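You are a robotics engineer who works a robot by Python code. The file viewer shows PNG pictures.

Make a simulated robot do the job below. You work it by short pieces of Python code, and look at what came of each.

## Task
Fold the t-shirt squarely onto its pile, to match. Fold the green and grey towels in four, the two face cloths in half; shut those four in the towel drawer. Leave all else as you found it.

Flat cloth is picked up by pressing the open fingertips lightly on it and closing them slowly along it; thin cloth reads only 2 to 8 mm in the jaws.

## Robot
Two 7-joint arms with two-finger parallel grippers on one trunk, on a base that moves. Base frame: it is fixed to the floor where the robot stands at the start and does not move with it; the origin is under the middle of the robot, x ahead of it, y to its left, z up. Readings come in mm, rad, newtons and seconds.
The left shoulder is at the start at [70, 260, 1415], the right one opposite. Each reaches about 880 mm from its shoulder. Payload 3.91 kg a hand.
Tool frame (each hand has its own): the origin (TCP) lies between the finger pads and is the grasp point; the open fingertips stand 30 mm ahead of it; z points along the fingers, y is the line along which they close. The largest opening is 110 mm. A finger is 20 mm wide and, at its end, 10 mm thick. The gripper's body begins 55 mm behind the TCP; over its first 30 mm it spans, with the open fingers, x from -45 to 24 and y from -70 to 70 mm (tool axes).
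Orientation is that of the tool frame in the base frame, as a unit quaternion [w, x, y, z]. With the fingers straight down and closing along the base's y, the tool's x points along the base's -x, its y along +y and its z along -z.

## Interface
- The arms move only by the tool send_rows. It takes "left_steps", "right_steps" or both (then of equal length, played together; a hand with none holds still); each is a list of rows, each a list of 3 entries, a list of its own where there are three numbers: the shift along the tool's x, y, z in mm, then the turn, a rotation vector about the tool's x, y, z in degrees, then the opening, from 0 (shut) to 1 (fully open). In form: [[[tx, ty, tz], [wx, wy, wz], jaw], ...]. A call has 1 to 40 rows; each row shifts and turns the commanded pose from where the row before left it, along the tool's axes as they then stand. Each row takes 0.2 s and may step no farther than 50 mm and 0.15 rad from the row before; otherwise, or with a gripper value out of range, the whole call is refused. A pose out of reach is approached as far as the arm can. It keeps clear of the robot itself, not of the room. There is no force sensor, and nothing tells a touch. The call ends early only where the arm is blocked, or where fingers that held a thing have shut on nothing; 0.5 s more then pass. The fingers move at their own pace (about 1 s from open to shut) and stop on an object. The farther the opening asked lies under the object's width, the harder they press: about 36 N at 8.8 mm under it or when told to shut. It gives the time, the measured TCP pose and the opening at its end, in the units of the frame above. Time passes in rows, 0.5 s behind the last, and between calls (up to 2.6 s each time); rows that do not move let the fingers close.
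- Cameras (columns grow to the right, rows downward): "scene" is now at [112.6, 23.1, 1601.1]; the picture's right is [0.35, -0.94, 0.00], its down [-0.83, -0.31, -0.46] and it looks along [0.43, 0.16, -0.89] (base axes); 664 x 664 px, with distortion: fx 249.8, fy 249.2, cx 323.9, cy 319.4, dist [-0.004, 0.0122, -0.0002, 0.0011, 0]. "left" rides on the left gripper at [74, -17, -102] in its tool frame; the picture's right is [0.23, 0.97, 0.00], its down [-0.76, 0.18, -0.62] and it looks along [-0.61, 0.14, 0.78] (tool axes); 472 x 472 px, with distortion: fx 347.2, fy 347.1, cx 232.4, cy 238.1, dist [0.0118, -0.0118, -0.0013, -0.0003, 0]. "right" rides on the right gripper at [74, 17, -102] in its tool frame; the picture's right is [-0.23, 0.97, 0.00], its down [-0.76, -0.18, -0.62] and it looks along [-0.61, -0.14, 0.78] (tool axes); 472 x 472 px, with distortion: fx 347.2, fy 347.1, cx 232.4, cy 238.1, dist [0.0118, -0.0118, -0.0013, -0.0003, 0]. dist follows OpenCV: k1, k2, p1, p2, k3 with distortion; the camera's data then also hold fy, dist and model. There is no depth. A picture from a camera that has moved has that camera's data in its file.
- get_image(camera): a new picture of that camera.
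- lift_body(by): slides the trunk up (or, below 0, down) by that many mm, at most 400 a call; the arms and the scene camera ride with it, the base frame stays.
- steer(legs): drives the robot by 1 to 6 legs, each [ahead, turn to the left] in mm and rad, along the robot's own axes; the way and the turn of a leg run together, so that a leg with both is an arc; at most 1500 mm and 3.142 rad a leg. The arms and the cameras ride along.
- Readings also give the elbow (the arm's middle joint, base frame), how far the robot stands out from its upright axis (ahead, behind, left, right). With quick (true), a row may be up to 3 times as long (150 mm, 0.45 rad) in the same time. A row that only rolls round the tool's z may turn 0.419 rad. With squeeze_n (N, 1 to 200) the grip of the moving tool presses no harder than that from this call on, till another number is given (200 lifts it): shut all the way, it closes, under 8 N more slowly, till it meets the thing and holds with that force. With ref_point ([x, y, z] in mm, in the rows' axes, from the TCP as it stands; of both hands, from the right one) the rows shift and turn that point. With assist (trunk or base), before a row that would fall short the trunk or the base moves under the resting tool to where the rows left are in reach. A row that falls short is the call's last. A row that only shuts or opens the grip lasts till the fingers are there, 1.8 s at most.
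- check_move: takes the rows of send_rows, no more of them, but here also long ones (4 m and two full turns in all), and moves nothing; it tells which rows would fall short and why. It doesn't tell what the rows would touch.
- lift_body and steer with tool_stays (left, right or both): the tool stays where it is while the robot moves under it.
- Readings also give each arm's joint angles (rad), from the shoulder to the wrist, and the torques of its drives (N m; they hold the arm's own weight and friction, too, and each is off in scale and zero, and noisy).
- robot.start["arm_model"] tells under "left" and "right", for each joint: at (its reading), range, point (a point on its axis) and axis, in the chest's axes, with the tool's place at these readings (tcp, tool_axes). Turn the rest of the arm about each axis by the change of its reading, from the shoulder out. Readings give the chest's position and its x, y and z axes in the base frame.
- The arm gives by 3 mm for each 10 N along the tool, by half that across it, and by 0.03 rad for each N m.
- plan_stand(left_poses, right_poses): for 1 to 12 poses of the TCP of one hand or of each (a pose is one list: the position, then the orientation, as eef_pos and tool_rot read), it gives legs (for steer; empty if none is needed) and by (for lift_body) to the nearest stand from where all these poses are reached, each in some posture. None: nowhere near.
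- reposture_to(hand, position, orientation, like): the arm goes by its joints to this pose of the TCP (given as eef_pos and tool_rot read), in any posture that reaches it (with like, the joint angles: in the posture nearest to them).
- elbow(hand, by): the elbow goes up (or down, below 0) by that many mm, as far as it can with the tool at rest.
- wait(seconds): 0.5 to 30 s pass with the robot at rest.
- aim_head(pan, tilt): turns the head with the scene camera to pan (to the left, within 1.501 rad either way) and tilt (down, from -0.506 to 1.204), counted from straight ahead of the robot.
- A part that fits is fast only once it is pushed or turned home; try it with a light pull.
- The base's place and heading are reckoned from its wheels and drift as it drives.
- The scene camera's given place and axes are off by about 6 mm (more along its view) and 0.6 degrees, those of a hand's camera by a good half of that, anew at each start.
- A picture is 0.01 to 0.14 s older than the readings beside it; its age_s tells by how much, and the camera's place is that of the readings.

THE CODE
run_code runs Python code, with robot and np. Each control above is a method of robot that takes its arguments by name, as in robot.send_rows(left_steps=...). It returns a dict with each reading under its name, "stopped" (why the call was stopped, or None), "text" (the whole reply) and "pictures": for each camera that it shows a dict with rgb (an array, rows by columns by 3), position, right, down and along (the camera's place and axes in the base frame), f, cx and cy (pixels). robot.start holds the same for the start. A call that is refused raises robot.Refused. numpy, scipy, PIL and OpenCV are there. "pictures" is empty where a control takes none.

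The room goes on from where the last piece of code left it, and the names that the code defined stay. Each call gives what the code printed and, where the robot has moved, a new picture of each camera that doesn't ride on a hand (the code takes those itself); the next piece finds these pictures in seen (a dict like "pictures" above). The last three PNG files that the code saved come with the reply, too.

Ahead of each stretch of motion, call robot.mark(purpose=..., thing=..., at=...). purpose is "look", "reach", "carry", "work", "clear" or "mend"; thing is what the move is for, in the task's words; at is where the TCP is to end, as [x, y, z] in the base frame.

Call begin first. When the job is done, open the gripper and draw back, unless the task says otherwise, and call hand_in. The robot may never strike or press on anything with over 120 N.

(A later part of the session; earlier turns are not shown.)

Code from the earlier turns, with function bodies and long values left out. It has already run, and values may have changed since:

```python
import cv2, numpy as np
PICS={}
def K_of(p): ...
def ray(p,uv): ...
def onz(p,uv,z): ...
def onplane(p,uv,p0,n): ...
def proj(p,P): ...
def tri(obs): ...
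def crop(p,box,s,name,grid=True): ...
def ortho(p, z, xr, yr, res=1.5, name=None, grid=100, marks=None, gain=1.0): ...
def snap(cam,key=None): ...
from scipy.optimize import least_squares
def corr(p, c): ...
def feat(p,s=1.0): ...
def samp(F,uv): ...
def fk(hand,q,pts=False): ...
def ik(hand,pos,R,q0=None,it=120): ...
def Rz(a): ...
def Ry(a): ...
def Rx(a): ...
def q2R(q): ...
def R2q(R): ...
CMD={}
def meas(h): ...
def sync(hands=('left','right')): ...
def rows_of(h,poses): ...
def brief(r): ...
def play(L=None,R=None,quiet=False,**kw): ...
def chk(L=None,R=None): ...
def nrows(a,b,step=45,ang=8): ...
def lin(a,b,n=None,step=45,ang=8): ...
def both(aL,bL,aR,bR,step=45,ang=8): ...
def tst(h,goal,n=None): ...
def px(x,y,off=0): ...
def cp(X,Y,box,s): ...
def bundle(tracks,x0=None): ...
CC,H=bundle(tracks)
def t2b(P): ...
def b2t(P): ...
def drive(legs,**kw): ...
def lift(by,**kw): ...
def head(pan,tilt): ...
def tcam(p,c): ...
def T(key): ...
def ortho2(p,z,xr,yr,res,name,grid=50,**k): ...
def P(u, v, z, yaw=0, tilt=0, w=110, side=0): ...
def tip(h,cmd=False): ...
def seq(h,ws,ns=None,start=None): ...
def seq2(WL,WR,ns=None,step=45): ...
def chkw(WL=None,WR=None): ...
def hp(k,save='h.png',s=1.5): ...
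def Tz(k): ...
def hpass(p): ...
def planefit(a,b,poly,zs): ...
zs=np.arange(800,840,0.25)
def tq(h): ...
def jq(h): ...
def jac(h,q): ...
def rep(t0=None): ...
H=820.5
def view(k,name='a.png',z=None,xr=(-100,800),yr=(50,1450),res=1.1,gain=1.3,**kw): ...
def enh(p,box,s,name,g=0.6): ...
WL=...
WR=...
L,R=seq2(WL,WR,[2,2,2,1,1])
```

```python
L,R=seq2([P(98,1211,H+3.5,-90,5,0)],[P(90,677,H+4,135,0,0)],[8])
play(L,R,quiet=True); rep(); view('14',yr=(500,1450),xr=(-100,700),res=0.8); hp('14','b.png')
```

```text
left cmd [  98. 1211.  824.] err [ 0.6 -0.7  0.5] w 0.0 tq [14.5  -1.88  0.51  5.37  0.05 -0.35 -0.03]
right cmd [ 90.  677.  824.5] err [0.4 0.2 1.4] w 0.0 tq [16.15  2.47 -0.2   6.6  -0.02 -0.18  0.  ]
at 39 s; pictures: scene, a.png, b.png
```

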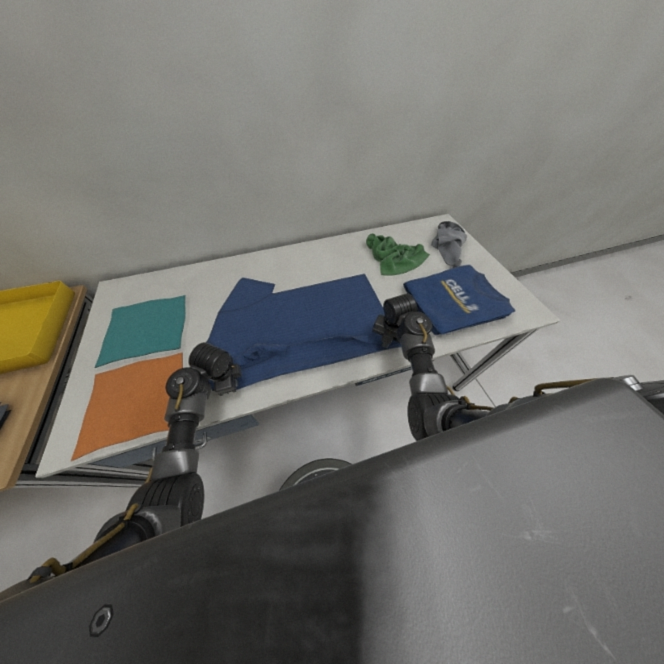

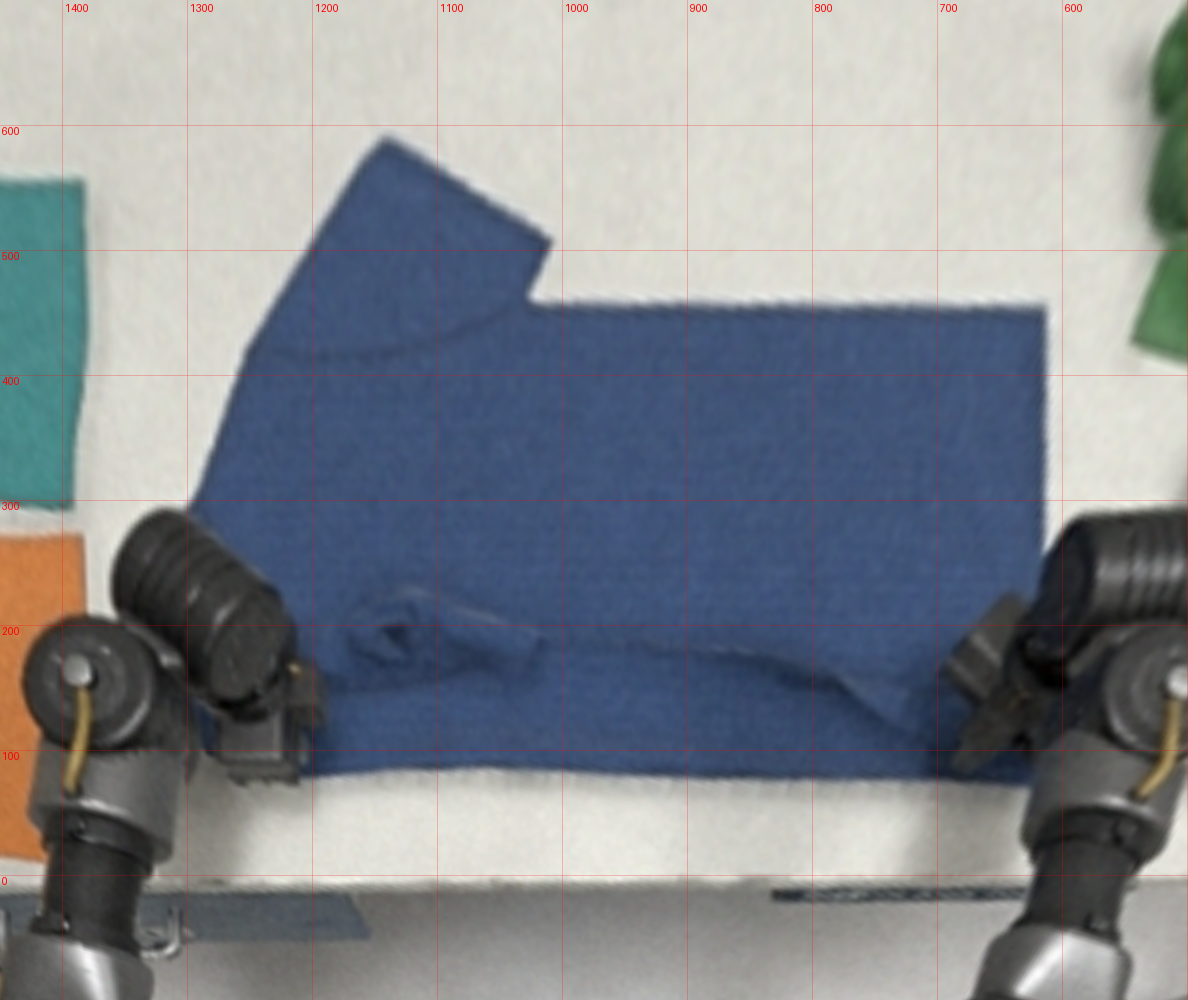

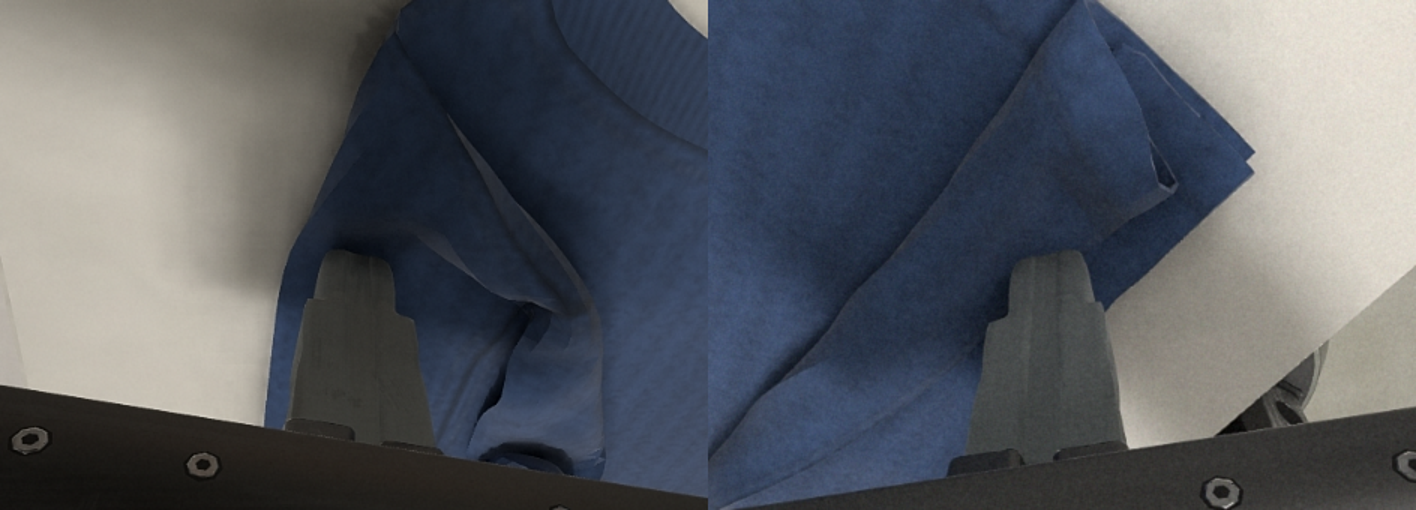

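```python
robot.mark(purpose='reach',thing='t-shirt',at=P(572,1138,H)[0].tolist())
L,R=seq2([P(105,1208,H+40,-90,8,5),P(200,1140,H+150,-90,20,28)],[P(92,677,H+40,135,0,5),P(130,650,H+150,50,22,26)],[1,0])
if 'short' not in chk(L,R)['text']:
    play(L,R,quiet=True)
    drive([[310,-0.007]])
    lift(-85)
    head(0,1.1)
    view('15',yr=(500,1450),xr=(0,750),res=0.8); hp('15','b.png')
```

```text
every row is in reach
t=44.5 stopped=None
 left: pos [1004.2, -168.4, 999.5] err [0.0, 0.0, 0.0] w 28.8 elbow [724.0, 39.0, 1091.0] q [0.459, -0.075, -0.274, 1.51, -0.529, -1.648, -0.773]
 right: pos [796.3, -616.2, 999.0] err [0.0, 0.0, 0.0] w 25.9 elbow [516.0, -407.0, 1054.0] q [0.236, -0.023, 0.363, 1.862, 0.188, -1.717, -1.415]
 base [405.9, -102.2, -0.278] chest z 1415.6 out [620.0, 280.0, 320.0, 450.0]
 base in table frame [ -96. 1033.] 0.9
t=46.2 stopped=None
 left: pos [1005.7, -168.7, 913.6] err [0.0, 0.0, 0.0] w 28.8 elbow [723.0, 39.0, 1006.0] q [0.457, -0.075, -0.274, 1.511, -0.531, -1.648, -0.773]
 right: pos [798.2, -616.8, 913.8] err [0.0, 0.0, 0.0] w 25.9 elbow [516.0, -407.0, 969.0] q [0.236, -0.023, 0.361, 1.864, 0.192, -1.717, -1.419]
 base [405.9, -102.2, -0.278] chest z 1330.6 out [630.0, 280.0, 320.0, 450.0]
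at 47 s; pictures: scene, a.png, b.png
```

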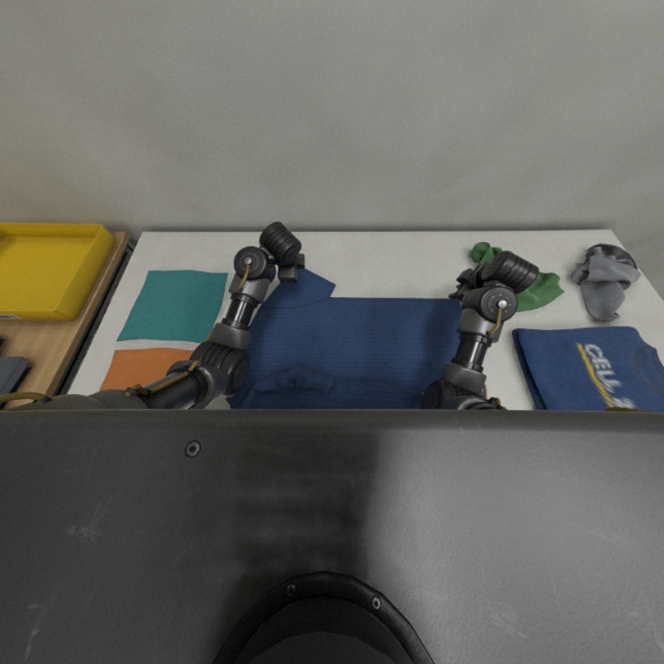

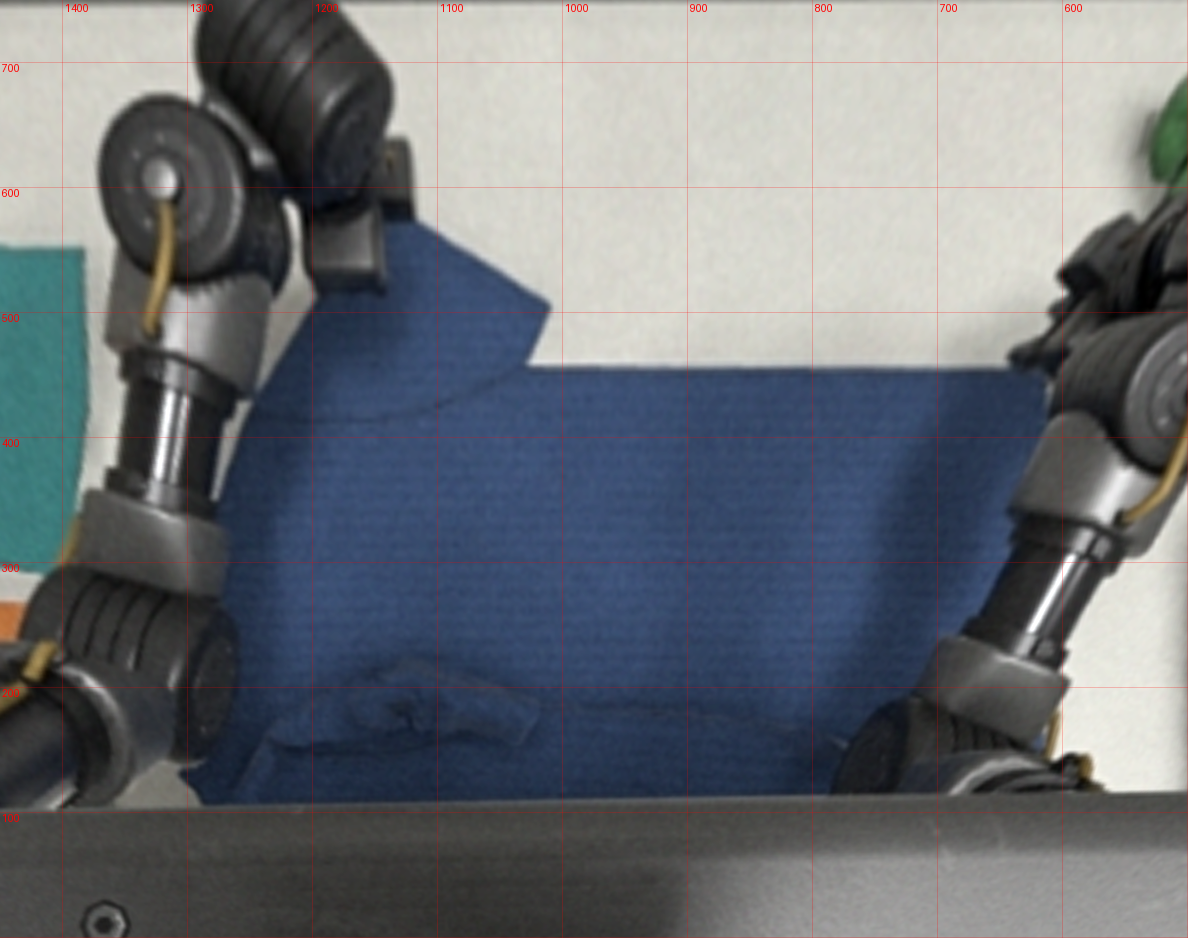

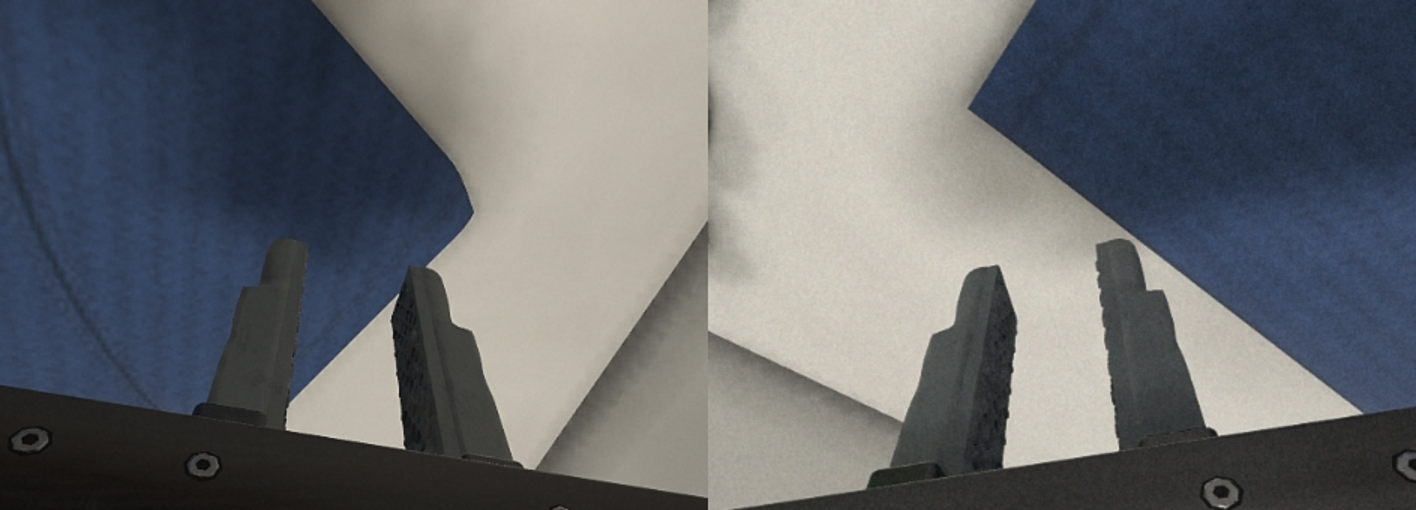

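```python
def toolcam(h):
    k='l5' if h=='left' else 'r5'
    return None
# camera in tool frame from the present readings
def cam_in_tool(h,p):
    pos,R,w=meas(h); q=dict(p); q['position']=R.T@(p['position']-pos)
    for k in ('right','down','along'): q[k]=R.T@p[k]
    return q
CT={'left':cam_in_tool('left',PICS['l15']),'right':cam_in_tool('right',PICS['r15'])}
obs={'left':[(1,-22.7,(185.3,157.5)),(1,22.7,(290.5,180)),(-1,22.7,(277.5,213)),(1,-55.1,(107,141.3)),(-1,-55.1,(106,182.5)),(1,55.1,(357.5,195.5)),(-1,55.1,(340.3,227.5))],
     'right':[(1,-22.5,(172,180.5)),(-1,-22.5,(185.3,217)),(1,22.5,(281,157.5)),(1,-55.1,(102,195.5)),(-1,-55.1,(119.5,229)),(1,55.1,(363.5,141)),(-1,55.1,(363,182))]}
def res(x):
    o=[]
    for i,h in enumerate(('left','right')):
        c=x[6*i:6*i+6]; q=corr(CT[h],c)
        for sx,y,uv in obs[h]:
            o+=list((proj(q,[sx*x[12],y+np.sign(y)*x[14],30-x[13]])[0]-uv)/0.7)
        o+=list(c/[.2,.2,.2,2,2,3])
    return np.r_[o,(x[12]-10)/1,x[13]/0.7,x[14]/0.4]
s=least_squares(res,np.r_[np.zeros(12),10,0,0]); print(s.x, np.abs(s.fun).max())
CC[1]=s.x[:6]; CC[2]=s.x[6:12]
print('sleeve',onz(T('l15'),[px(474,212)],H+2),'hem',onz(T('r15'),[px(968,108,708),px(1362,412,708)],H+2))
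print('earlier hem',tri([(T('r4'),px(1124,179,708)),(T('r5'),px(1141,237,708))]),onz(T('r4'),[px(1124,179,708)],H+2))
print('earlier sleeve',tri([(T('l4'),px(241,143)),(T('l5'),px(211,201))]))
print('scene',onz(T('s15'),[(335.5,285.3)],H+2))
```

```text
[ 0.011  0.008  0.065 -0.954 -0.507 -4.769  0.016  0.    -0.131 -0.783
 -0.809  1.699  9.476 -0.03   0.654] 2.471462415451567
Traceback (most recent call last):
  File "code31", line 23, in <module>
    print('sleeve',onz(T('l15'),[px(474,212)],H+2),'hem',onz(T('r15'),[px(968,108,708),px(1362,412,708)],H+2))
                                 ~~^^^^^^^^^
  File "code12", line 4, in px
    def px(x,y,off=0): return ((x-off+.5)*k-.5,(y+.5)*k-.5)
                               ~~~~~~~~~~^~
TypeError: can't multiply sequence by non-int of type 'float'
at 47 s; pictures: none, as the robot has not moved
```

```python
def px(x,y,off=0): return ((x-off+.5)/1.5-.5,(y+.5)/1.5-.5)
print('sleeve',onz(T('l15'),[px(474,212)],H+2),'hem',onz(T('r15'),[px(968,108,708),px(1362,412,708)],H+2))
print('earlier hem',tri([(T('r4'),px(1124,179,708)),(T('r5'),px(1141,237,708))]),onz(T('r4'),[px(1124,179,708)],H+2))
print('earlier sleeve',tri([(T('l4'),px(241,143)),(T('l5'),px(211,201))]))
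print('L',planefit(T('l5'),T('l4'),[(200,80),(400,20),(460,100),(440,200),(330,160),(200,140)],zs))
print('R',planefit(T('r5'),T('r4'),[(20,30),(100,30),(270,140),(230,200),(170,160),(30,200)],zs))
WL=[P(570,1138,H+20,-90,0,28),P(570,1138,H,-90,0,28),P(558,1138,H,-90,0,0)]
WR=[P(441,643,H+20,0,-3,26),P(441,643,H,0,-5,26),P(441,654,H,0,-5,0)]
for ph in (30,60,90,120,150,180):
    c,s=np.cos(np.radians(ph)),np.sin(np.radians(ph)); f=ph/180
    WL.append(P(341+(217-30*f)*c,1138,H+25*f+160*s,-90,58*f,0)); WR.append(P(341+(100-32*f)*c,654,H+28*f+62*s,0,-5+60*f,0))
chkw(WL,WR)
```

```text
sleeve [[ 591.445 1141.038  822.5  ]] hem [[457.204 610.495 822.5  ]
 [458.419 850.975 822.5  ]]
earlier hem (array([118.154, 617.172, 820.964]), [[-0.7, 0.3], [0.9, -0.3]]) [[118.357 616.457 822.5  ]]
earlier sleeve (array([ -13.502, 1143.59 ,  824.384]), [[0.2, 0.1], [-0.2, -0.1]])
L (np.float64(819.5), np.float64(0.9472744475125736))
R (np.float64(820.0), np.float64(0.8736077935382757))
left hand would fall short: row 7, 8, 9 (row 7: joint 2, 4, 5, 7 at its end (1 is at the shoulder); short by 53.0 mm and 0.087 rad; another posture of the arm reaches the last pose; with assist the robot looks for a place from which the rows are in reach)
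right hand would fall short: row 1, 2, 3, 4, 5, 6, 7, 8, 9 (row 1: the arm would meet the robot's body; short by 16.0 mm and 0.332 rad; another posture of the arm reaches the last pose; with assist the robot looks for a place from which the rows are in reach)
at 47 s; pictures: scene
```

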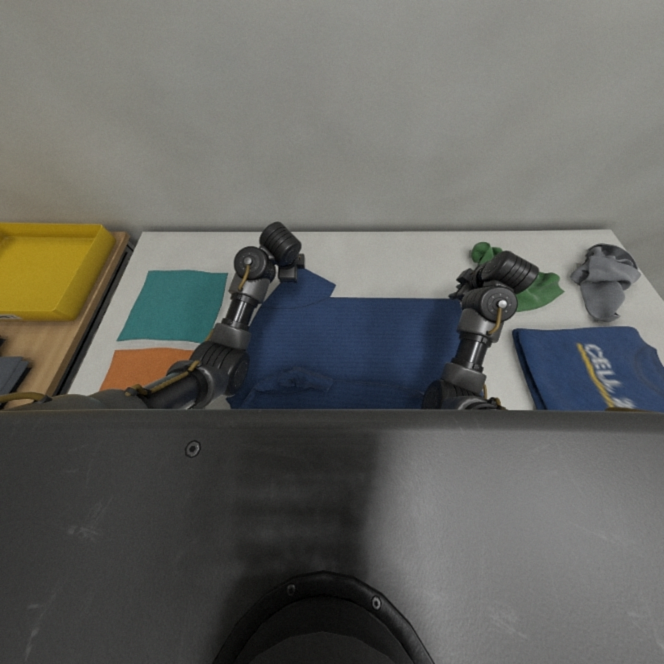

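```python
def arcL(tmax,du=0,hh=160):
    W=[P(570,1138,H+20,-90,0,28),P(558,1138,H,-90,0,0)]
    for ph in range(20,181,20):
        c,s=np.cos(np.radians(ph)),np.sin(np.radians(ph)); f=ph/180
        W.append(P(341+(217-30*f)*c+du*(ph>90),1138,H+25*f+hh*s,-90,tmax*f,0))
    return W
def arcR(yaw,tmax):
    W=[P(441,626,H+20,yaw,0,26),P(433,635,H,yaw,0,0)]
    for ph in range(20,181,20):
        c,s=np.cos(np.radians(ph)),np.sin(np.radians(ph)); f=ph/180
        W.append(P(341+(92-30*f)*c,635,H+28*f+58*s,yaw,tmax*min(1,f*1.3),0))
    return W
for t in (30,45): print('L',t); chkw(arcL(t))
print('L shifted'); chkw(arcL(58,100))
for y in (45,70,90): print('R',y); chkw(None,arcR(y,55))
```

```text
L 30
left hand would fall short: row 5, 6, 7, 8, 9, 10, 11 (row 5: joint 6 at its end (1 is at the shoulder); short by 39.0 mm and 0.035 rad; another posture of the arm reaches the last pose; with assist the robot looks for a place from which the rows are in reach)
L 45
left hand would fall short: row 5, 6, 7, 8, 9, 10, 11 (row 5: joint 6 at its end (1 is at the shoulder); short by 13.0 mm and 0.017 rad; another posture of the arm reaches the last pose; with assist the robot looks for a place from which the rows are in reach)
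L shifted
left hand would fall short: row 6, 8, 9, 10, 11 (row 6: joint 6 at its end (1 is at the shoulder); short by 38.0 mm and 0.052 rad; another posture of the arm reaches the last pose; with assist the robot looks for a place from which the rows are in reach)
R 45
right hand would fall short: row 8, 9, 10, 11 (row 8: the arm would meet the robot's body; short by 27.0 mm and 0.14 rad; another posture of the arm reaches the last pose; with assist the robot looks for a place from which the rows are in reach)
R 70
right hand would fall short: row 7, 8, 9, 10, 11 (row 7: the arm would meet the robot's body; short by 7.0 mm and 0.035 rad; another posture of the arm reaches the last pose; with assist the robot looks for a place from which the rows are in reach)
R 90
right hand would fall short: row 7, 8, 9, 10, 11 (row 7: the arm would meet the robot's body; short by 30.0 mm and 0.14 rad; another posture of the arm reaches the last pose; with assist the robot looks for a place from which the rows are in reach)
at 47 s; pictures: scene
```

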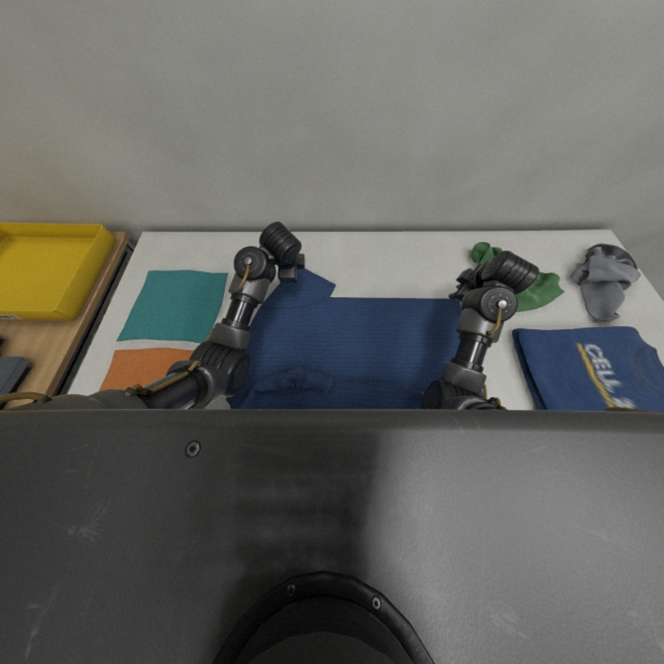

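```python
def arc_far(ph,du=0):
    c,s=np.cos(np.radians(ph)),np.sin(np.radians(ph)); f=ph/180
    tl=58*min(1,f*1.9)
    return (P(341+(219-30*f)*c+du,1135,H+2+26*f+158*s,-90,tl,0), P(341+(95-30*f)*c+du,632,H+2+28*f+58*s,45,50*min(1,f*1.3),0))
WL=[P(572,1137,H+20,-90,0,28),P(560,1135,H,-90,0,0)]+[arc_far(a)[0] for a in (15,30,45,60,75)]
WR=[P(444,624.5,H+20,45,0,26),P(436,632,H,45,0,0)]+[arc_far(a)[1] for a in (15,30,45,60,75)]
ok=chkw(WL,WR)
chkw(WL+[arc_far(a,200)[0] for a in (75,90,120,150,180)],WR+[arc_far(a,200)[1] for a in (75,90,120,150,180)])
if ok:
    L,R=seq2([P(572,1137,H+14,-90,0,28),P(572,1137,821,-90,0,28)],[P(444,624.5,H+14,45,0,26),P(444,624.5,820.5,45,0,26)],[0,3])
    play(L,R,quiet=True); rep(); hp('16','b.png')
```

```text
every row is in reach
right hand would fall short: row 10 (row 10: the arm would meet the robot's body; short by 19.0 mm and 0.087 rad; another posture of the arm reaches the last pose; with assist the robot looks for a place from which the rows are in reach)
left cmd [ 572. 1137.  821.] err [0.7 0.6 1.7] w 28.1 tq [24.91 -3.13  0.02  5.6   0.21 -0.02  0.02]
right cmd [444.  624.5 820.5] err [-0.5 -0.   1.7] w 25.9 tq [17.99  3.33  0.34  5.76 -0.08 -0.05  0.  ]
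at 49 s; pictures: scene, b.png
```

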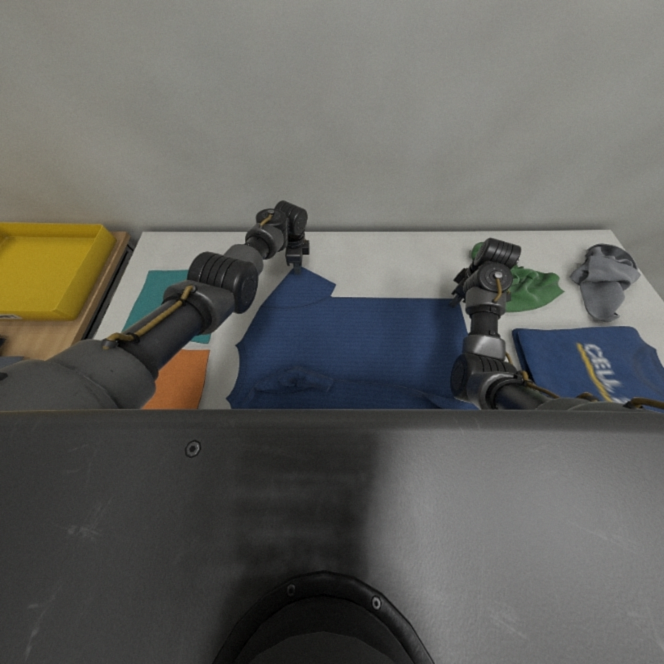

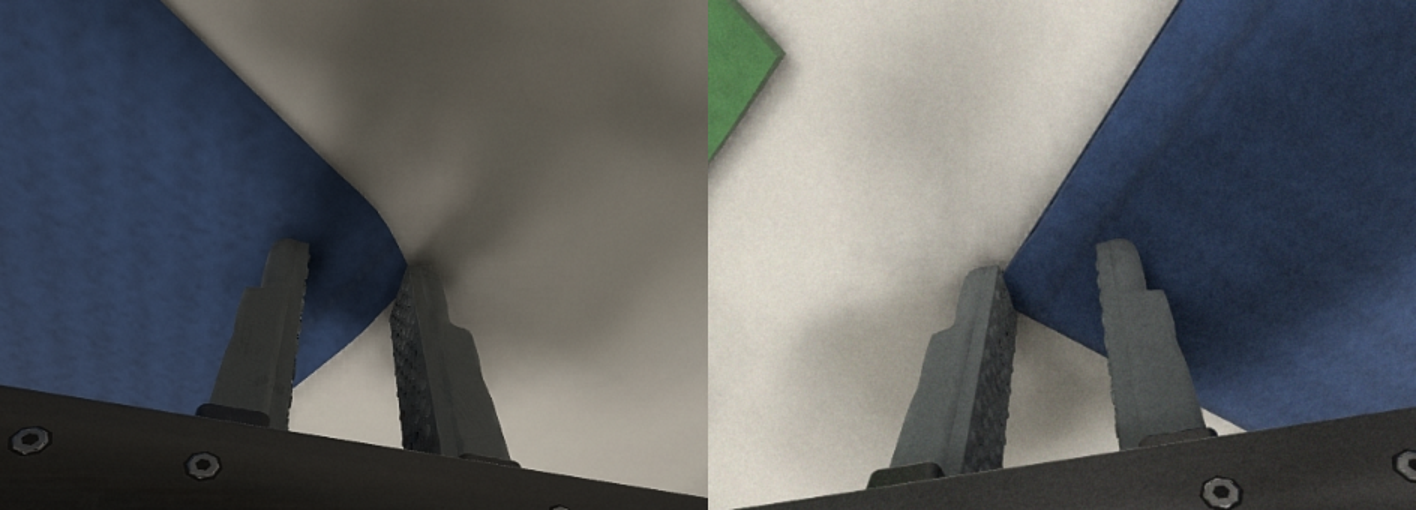

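```python
L,R=seq2([P(560,1135,821,-90,0,4),P(560,1135,821,-90,0,0)],[P(436,632,820.5,45,0,4),P(436,632,820.5,45,0,0)],[6,2])
play(L,R,quiet=True); rep(); hp('17','a.png')
if min(meas('left')[2],meas('right')[2])>1.2:
    robot.mark(purpose='work',thing='t-shirt',at=arc_far(180)[0][0].tolist())
    A=[arc_far(a) for a in np.linspace(0,75,10)[1:]]
    L,R=seq2([a[0] for a in A],[a[1] for a in A])
    play(L,R); hp('18','b.png')
```

```text
left cmd [ 560. 1135.  821.] err [ 0.5 -0.   1.7] w 1.8 tq [24.23 -3.81  0.23  5.1   0.22 -0.14 -0.03]
right cmd [436.  632.  820.5] err [0.1 0.1 1.9] w 1.4 tq [16.96  3.46  0.36  5.26 -0.02 -0.14  0.01]
t=54.6 stopped=None
 left: pos [884.5, -139.7, 1006.1] err [0.1, 0.1, -0.7] w 1.8 elbow [792.0, 196.0, 1049.0] q [0.623, 0.435, -1.208, 2.236, -0.059, -1.758, -0.276]
 right: pos [715.6, -615.1, 915.4] err [-0.3, -0.7, -1.5] w 1.1 elbow [492.0, -342.0, 963.0] q [0.136, -0.19, 0.614, 2.103, 0.251, -1.721, -1.663]
 base [405.9, -102.2, -0.278] chest z 1330.7 out [500.0, 280.0, 460.0, 470.0]
at 55 s; pictures: scene, a.png, b.png
```

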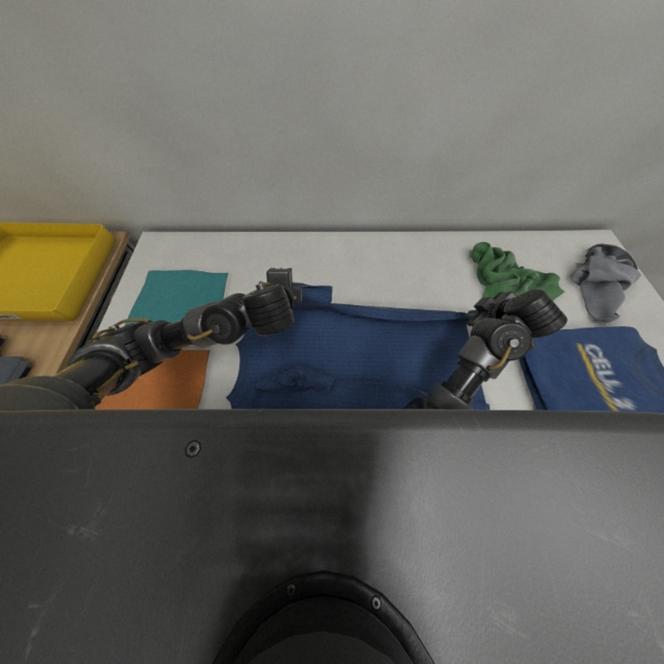

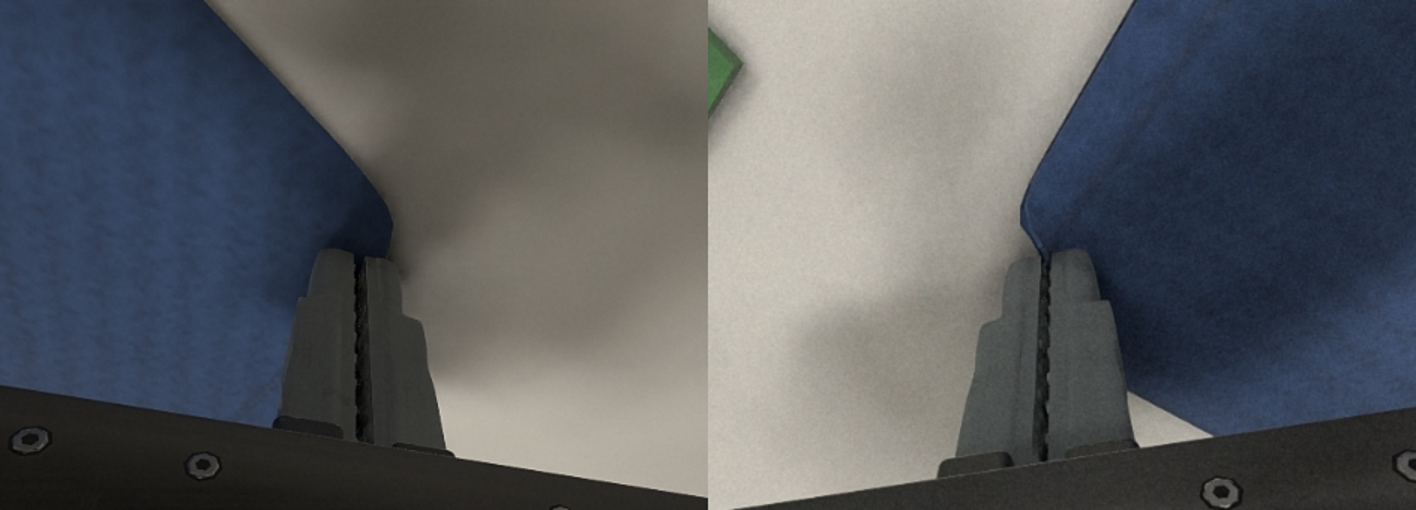

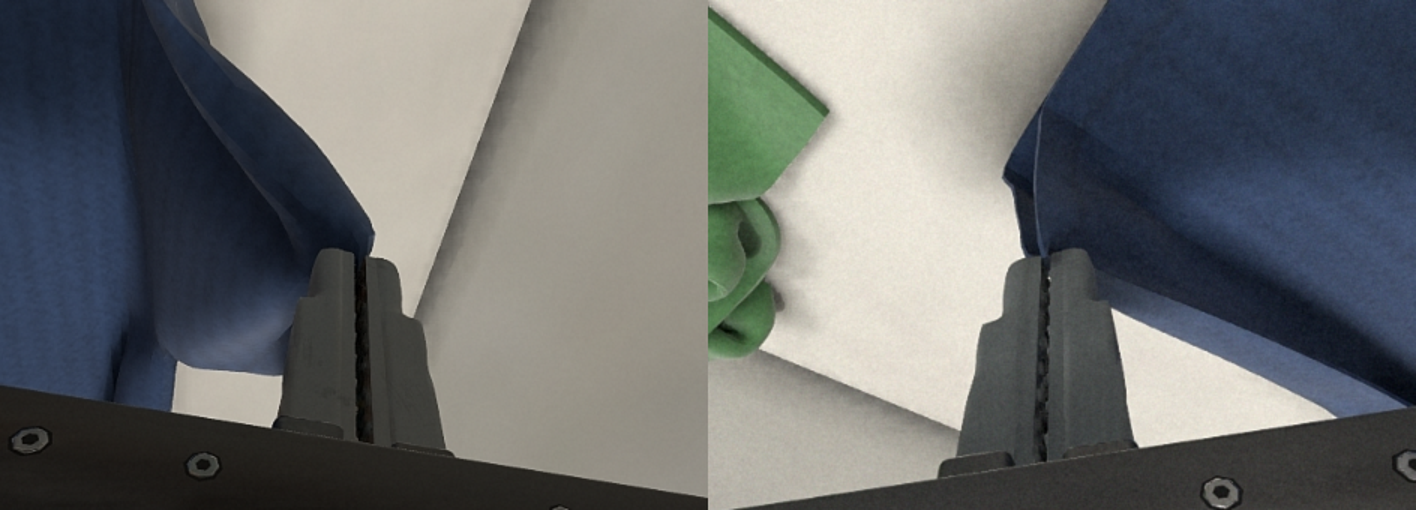

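```python
keep={h:list(CMD[h]) for h in CMD}
drive([[-200,0]],tool_stays='both')
print({h:(CMD[h][0]-keep[h][0]).round(1) for h in CMD})
def arc_far2(ph):
    c,s=np.cos(np.radians(ph)),np.sin(np.radians(ph)); f=ph/180
    return (P(341+(219-22*f)*c,1135,H+2+26*f+158*s,-90,46+8*(f-.42)/.58,0), P(341+(95-22*f)*c,632,H+2+24*f+58*s,45,50*min(1,f*1.3),0))
A=[arc_far2(a) for a in np.linspace(75,180,11)[1:]]
L,R=seq2([a[0] for a in A],[a[1] for a in A])
chk(L,R); view('19',yr=(500,1450),xr=(-50,700),res=0.8)
```

```text
t=60.2 stopped=None
 left: pos [882.1, -139.9, 1006.7] err [0.0, 0.0, 0.0] w 1.8 elbow [596.0, 151.0, 1041.0] q [0.634, 0.148, -0.695, 1.604, -0.073, -1.372, -0.798]
 right: pos [711.9, -614.5, 916.0] err [0.0, 0.0, 0.0] w 1.1 elbow [406.0, -387.0, 1014.0] q [0.506, 0.002, 0.398, 1.445, 0.218, -1.473, -1.391]
 base [215.4, -46.7, -0.282] chest z 1330.7 out [700.0, 280.0, 370.0, 470.0]
 base in table frame [-294. 1031.] 0.6
{'left': array([-2.3, -0.1, -0.1]), 'right': array([-4. , -0.1, -0.9])}
every row is in reach
at 61 s; pictures: scene, a.png
```

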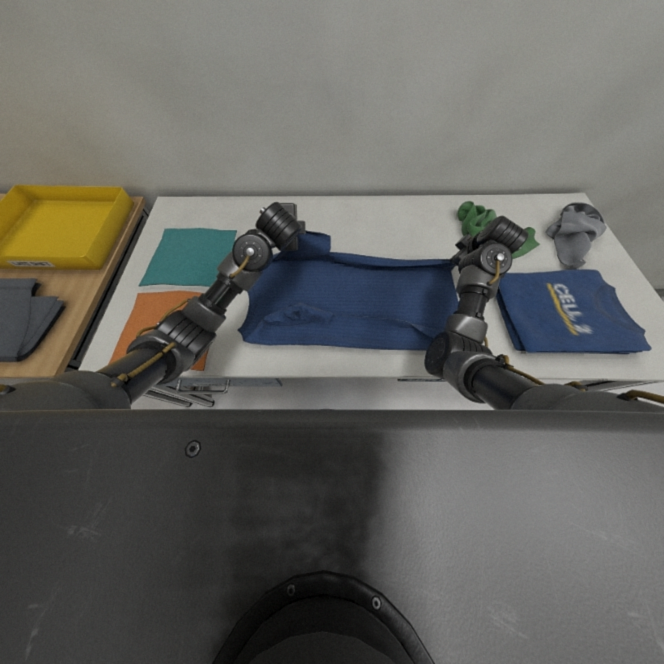

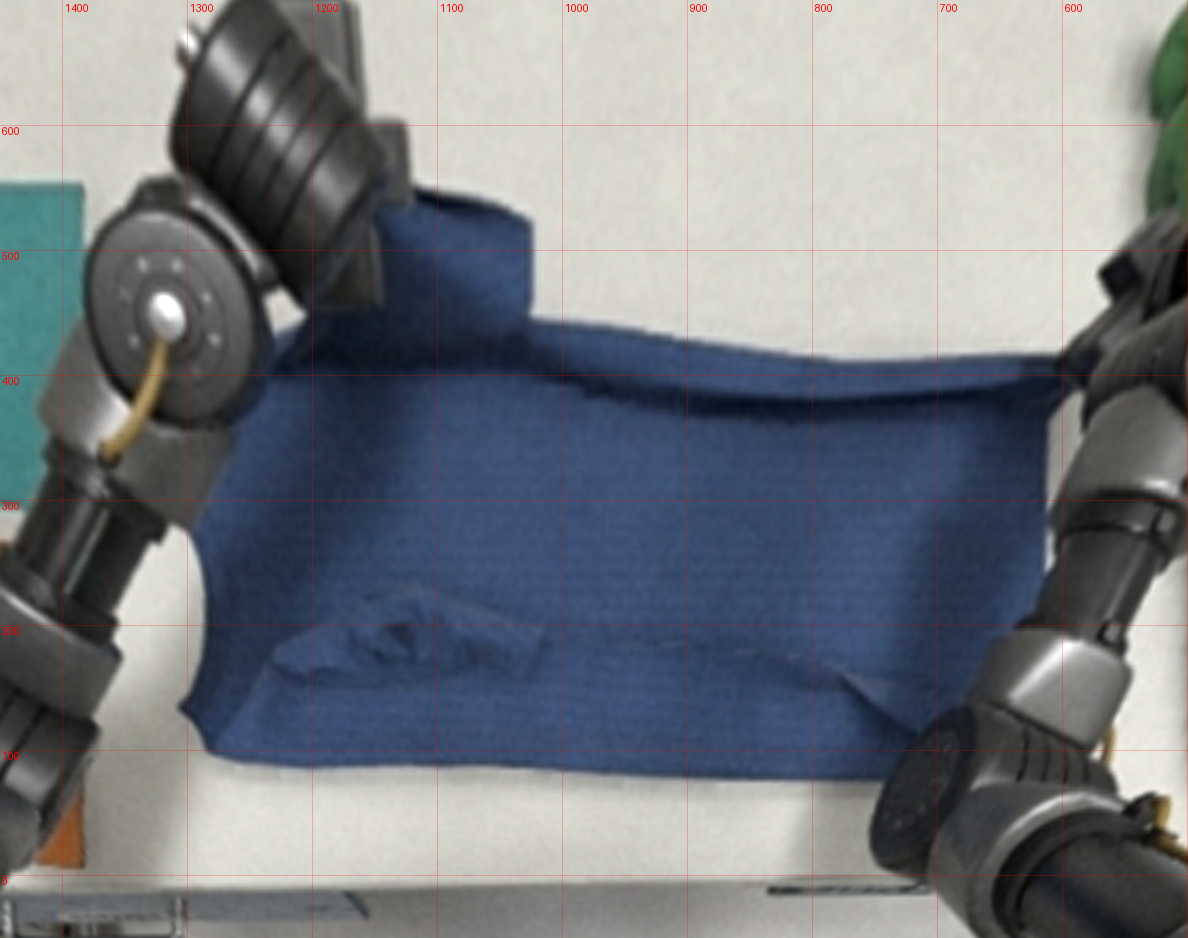

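```python
play(L,R); view('20',yr=(500,1450),xr=(-50,700),res=0.8); hp('20','b.png')
```

```text
t=65.4 stopped=None
 left: pos [642.4, -66.1, 866.3] err [0.3, 0.5, 0.2] w 1.8 elbow [679.0, 165.0, 1137.0] q [1.073, 0.258, -2.211, 1.979, -0.419, -1.693, 1.025]
 right: pos [616.7, -584.1, 866.4] err [0.1, 0.3, 0.6] w 1.1 elbow [240.0, -366.0, 955.0] q [0.042, 0.061, 0.522, 1.728, -0.667, -0.871, -0.565]
 base [215.5, -46.7, -0.282] chest z 1330.6 out [570.0, 280.0, 400.0, 460.0]
at 66 s; pictures: scene, a.png, b.png
```

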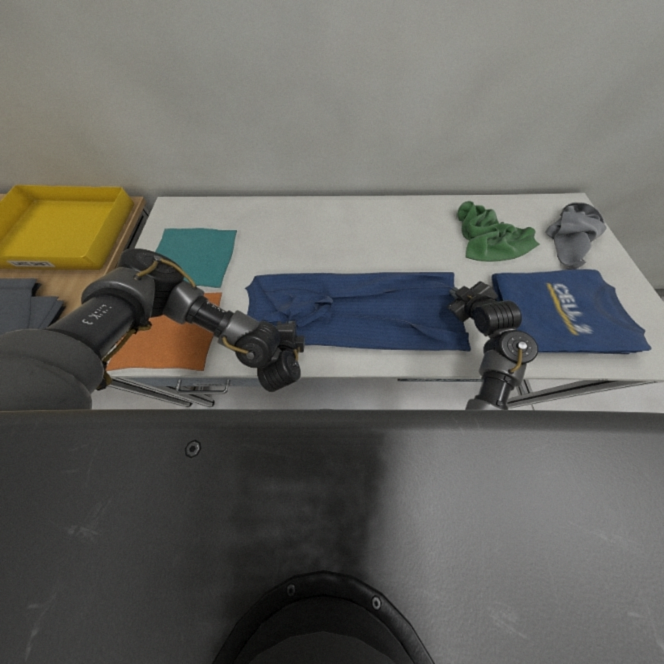

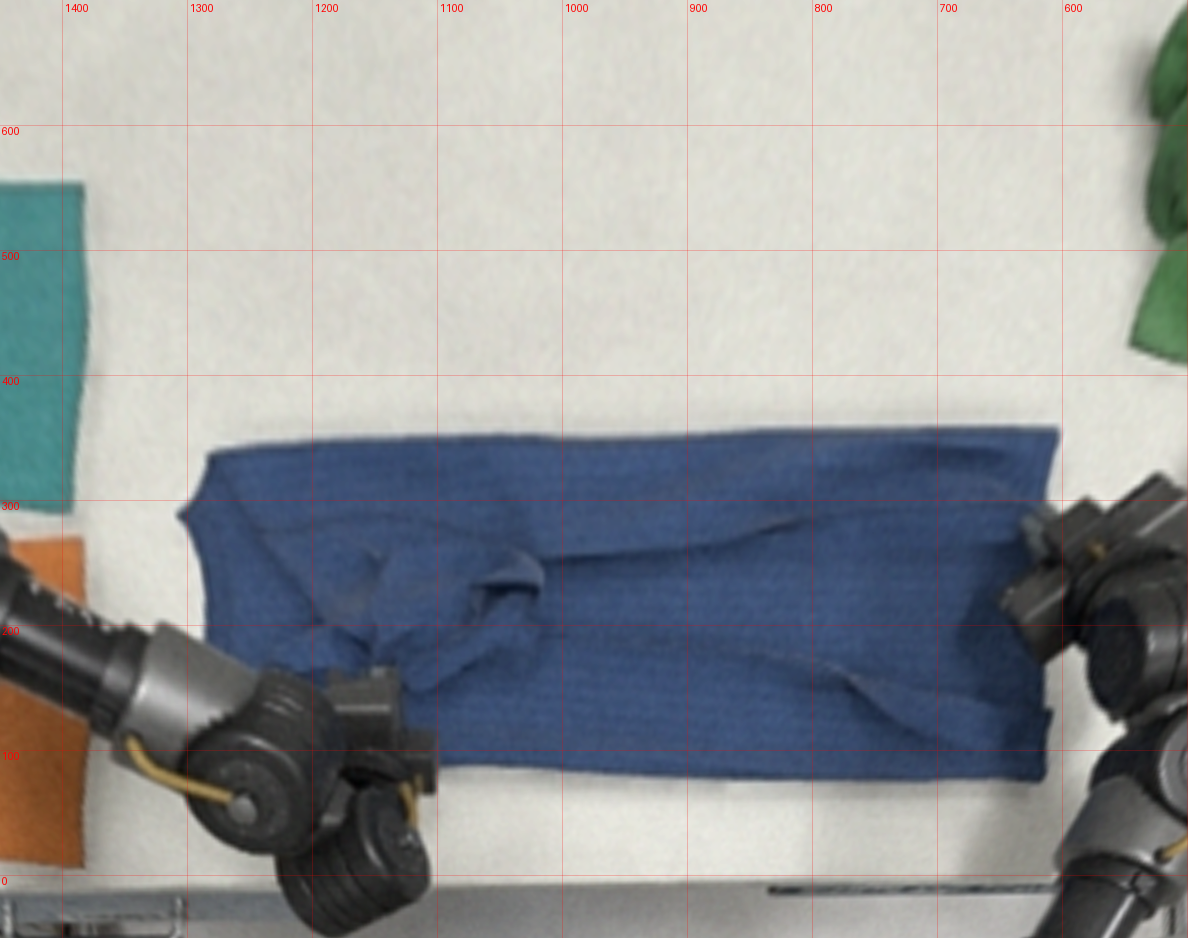

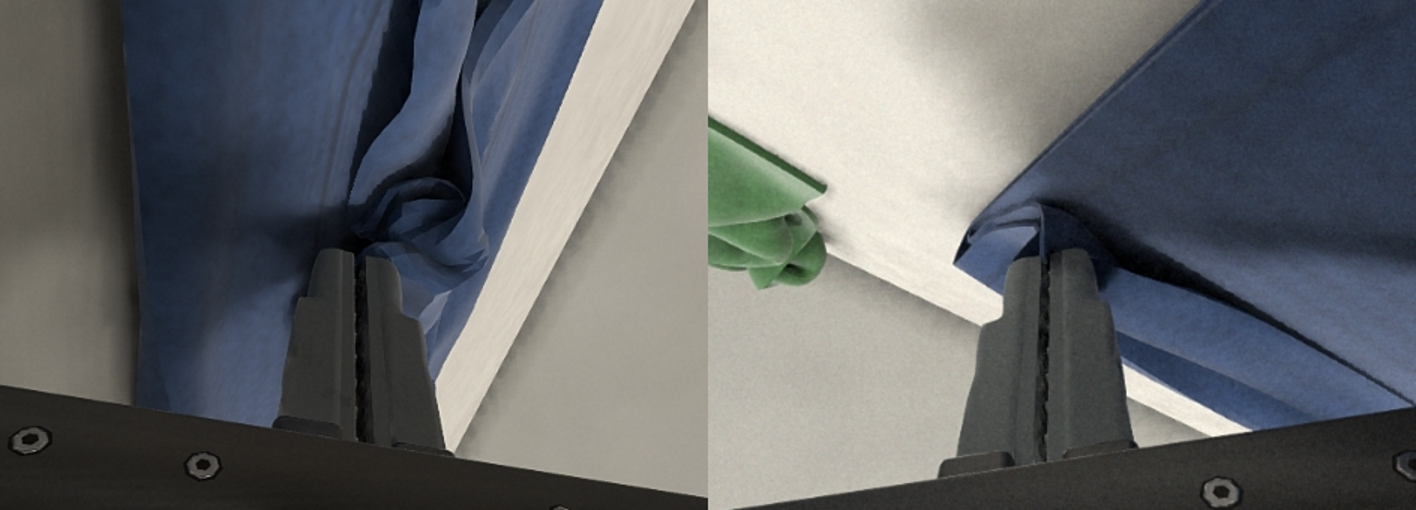

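```python
WL=[P(138,1135,H+27,-90,54,0),P(132,1135,H+29,-90,54,14),P(100,1140,H+55,-90,50,24),P(90,1170,H+100,-90,35,26)]
WR=[P(252,628,H+22,45,52,0),P(246,628,H+24,45,52,14),P(215,628,H+48,45,48,24),P(190,640,H+95,45,35,26)]
L,R=seq2(WL,WR,[2,2,2,2])
if 'short' not in chk(L,R)['text']:
    robot.mark(purpose='clear',thing='t-shirt',at=L[-1][0].tolist())
    play(L,R); view('21',yr=(50,1450),xr=(-50,700),res=1); hp('21','b.png')
```

```text
every row is in reach
t=68.4 stopped=None
 left: pos [607.6, -20.2, 944.9] err [0.3, -0.6, -0.2] w 26.6 elbow [625.0, 295.0, 1089.0] q [0.78, 0.581, -1.759, 2.37, 0.33, -1.772, -0.176]
 right: pos [550.2, -556.5, 940.0] err [0.4, -0.6, -0.1] w 27.0 elbow [200.0, -564.0, 1042.0] q [0.099, 0.681, 0.063, 2.086, -1.464, -0.962, 0.986]
 base [215.5, -46.7, -0.282] chest z 1330.2 out [500.0, 280.0, 510.0, 580.0]
at 68 s; pictures: scene, a.png, b.png
```

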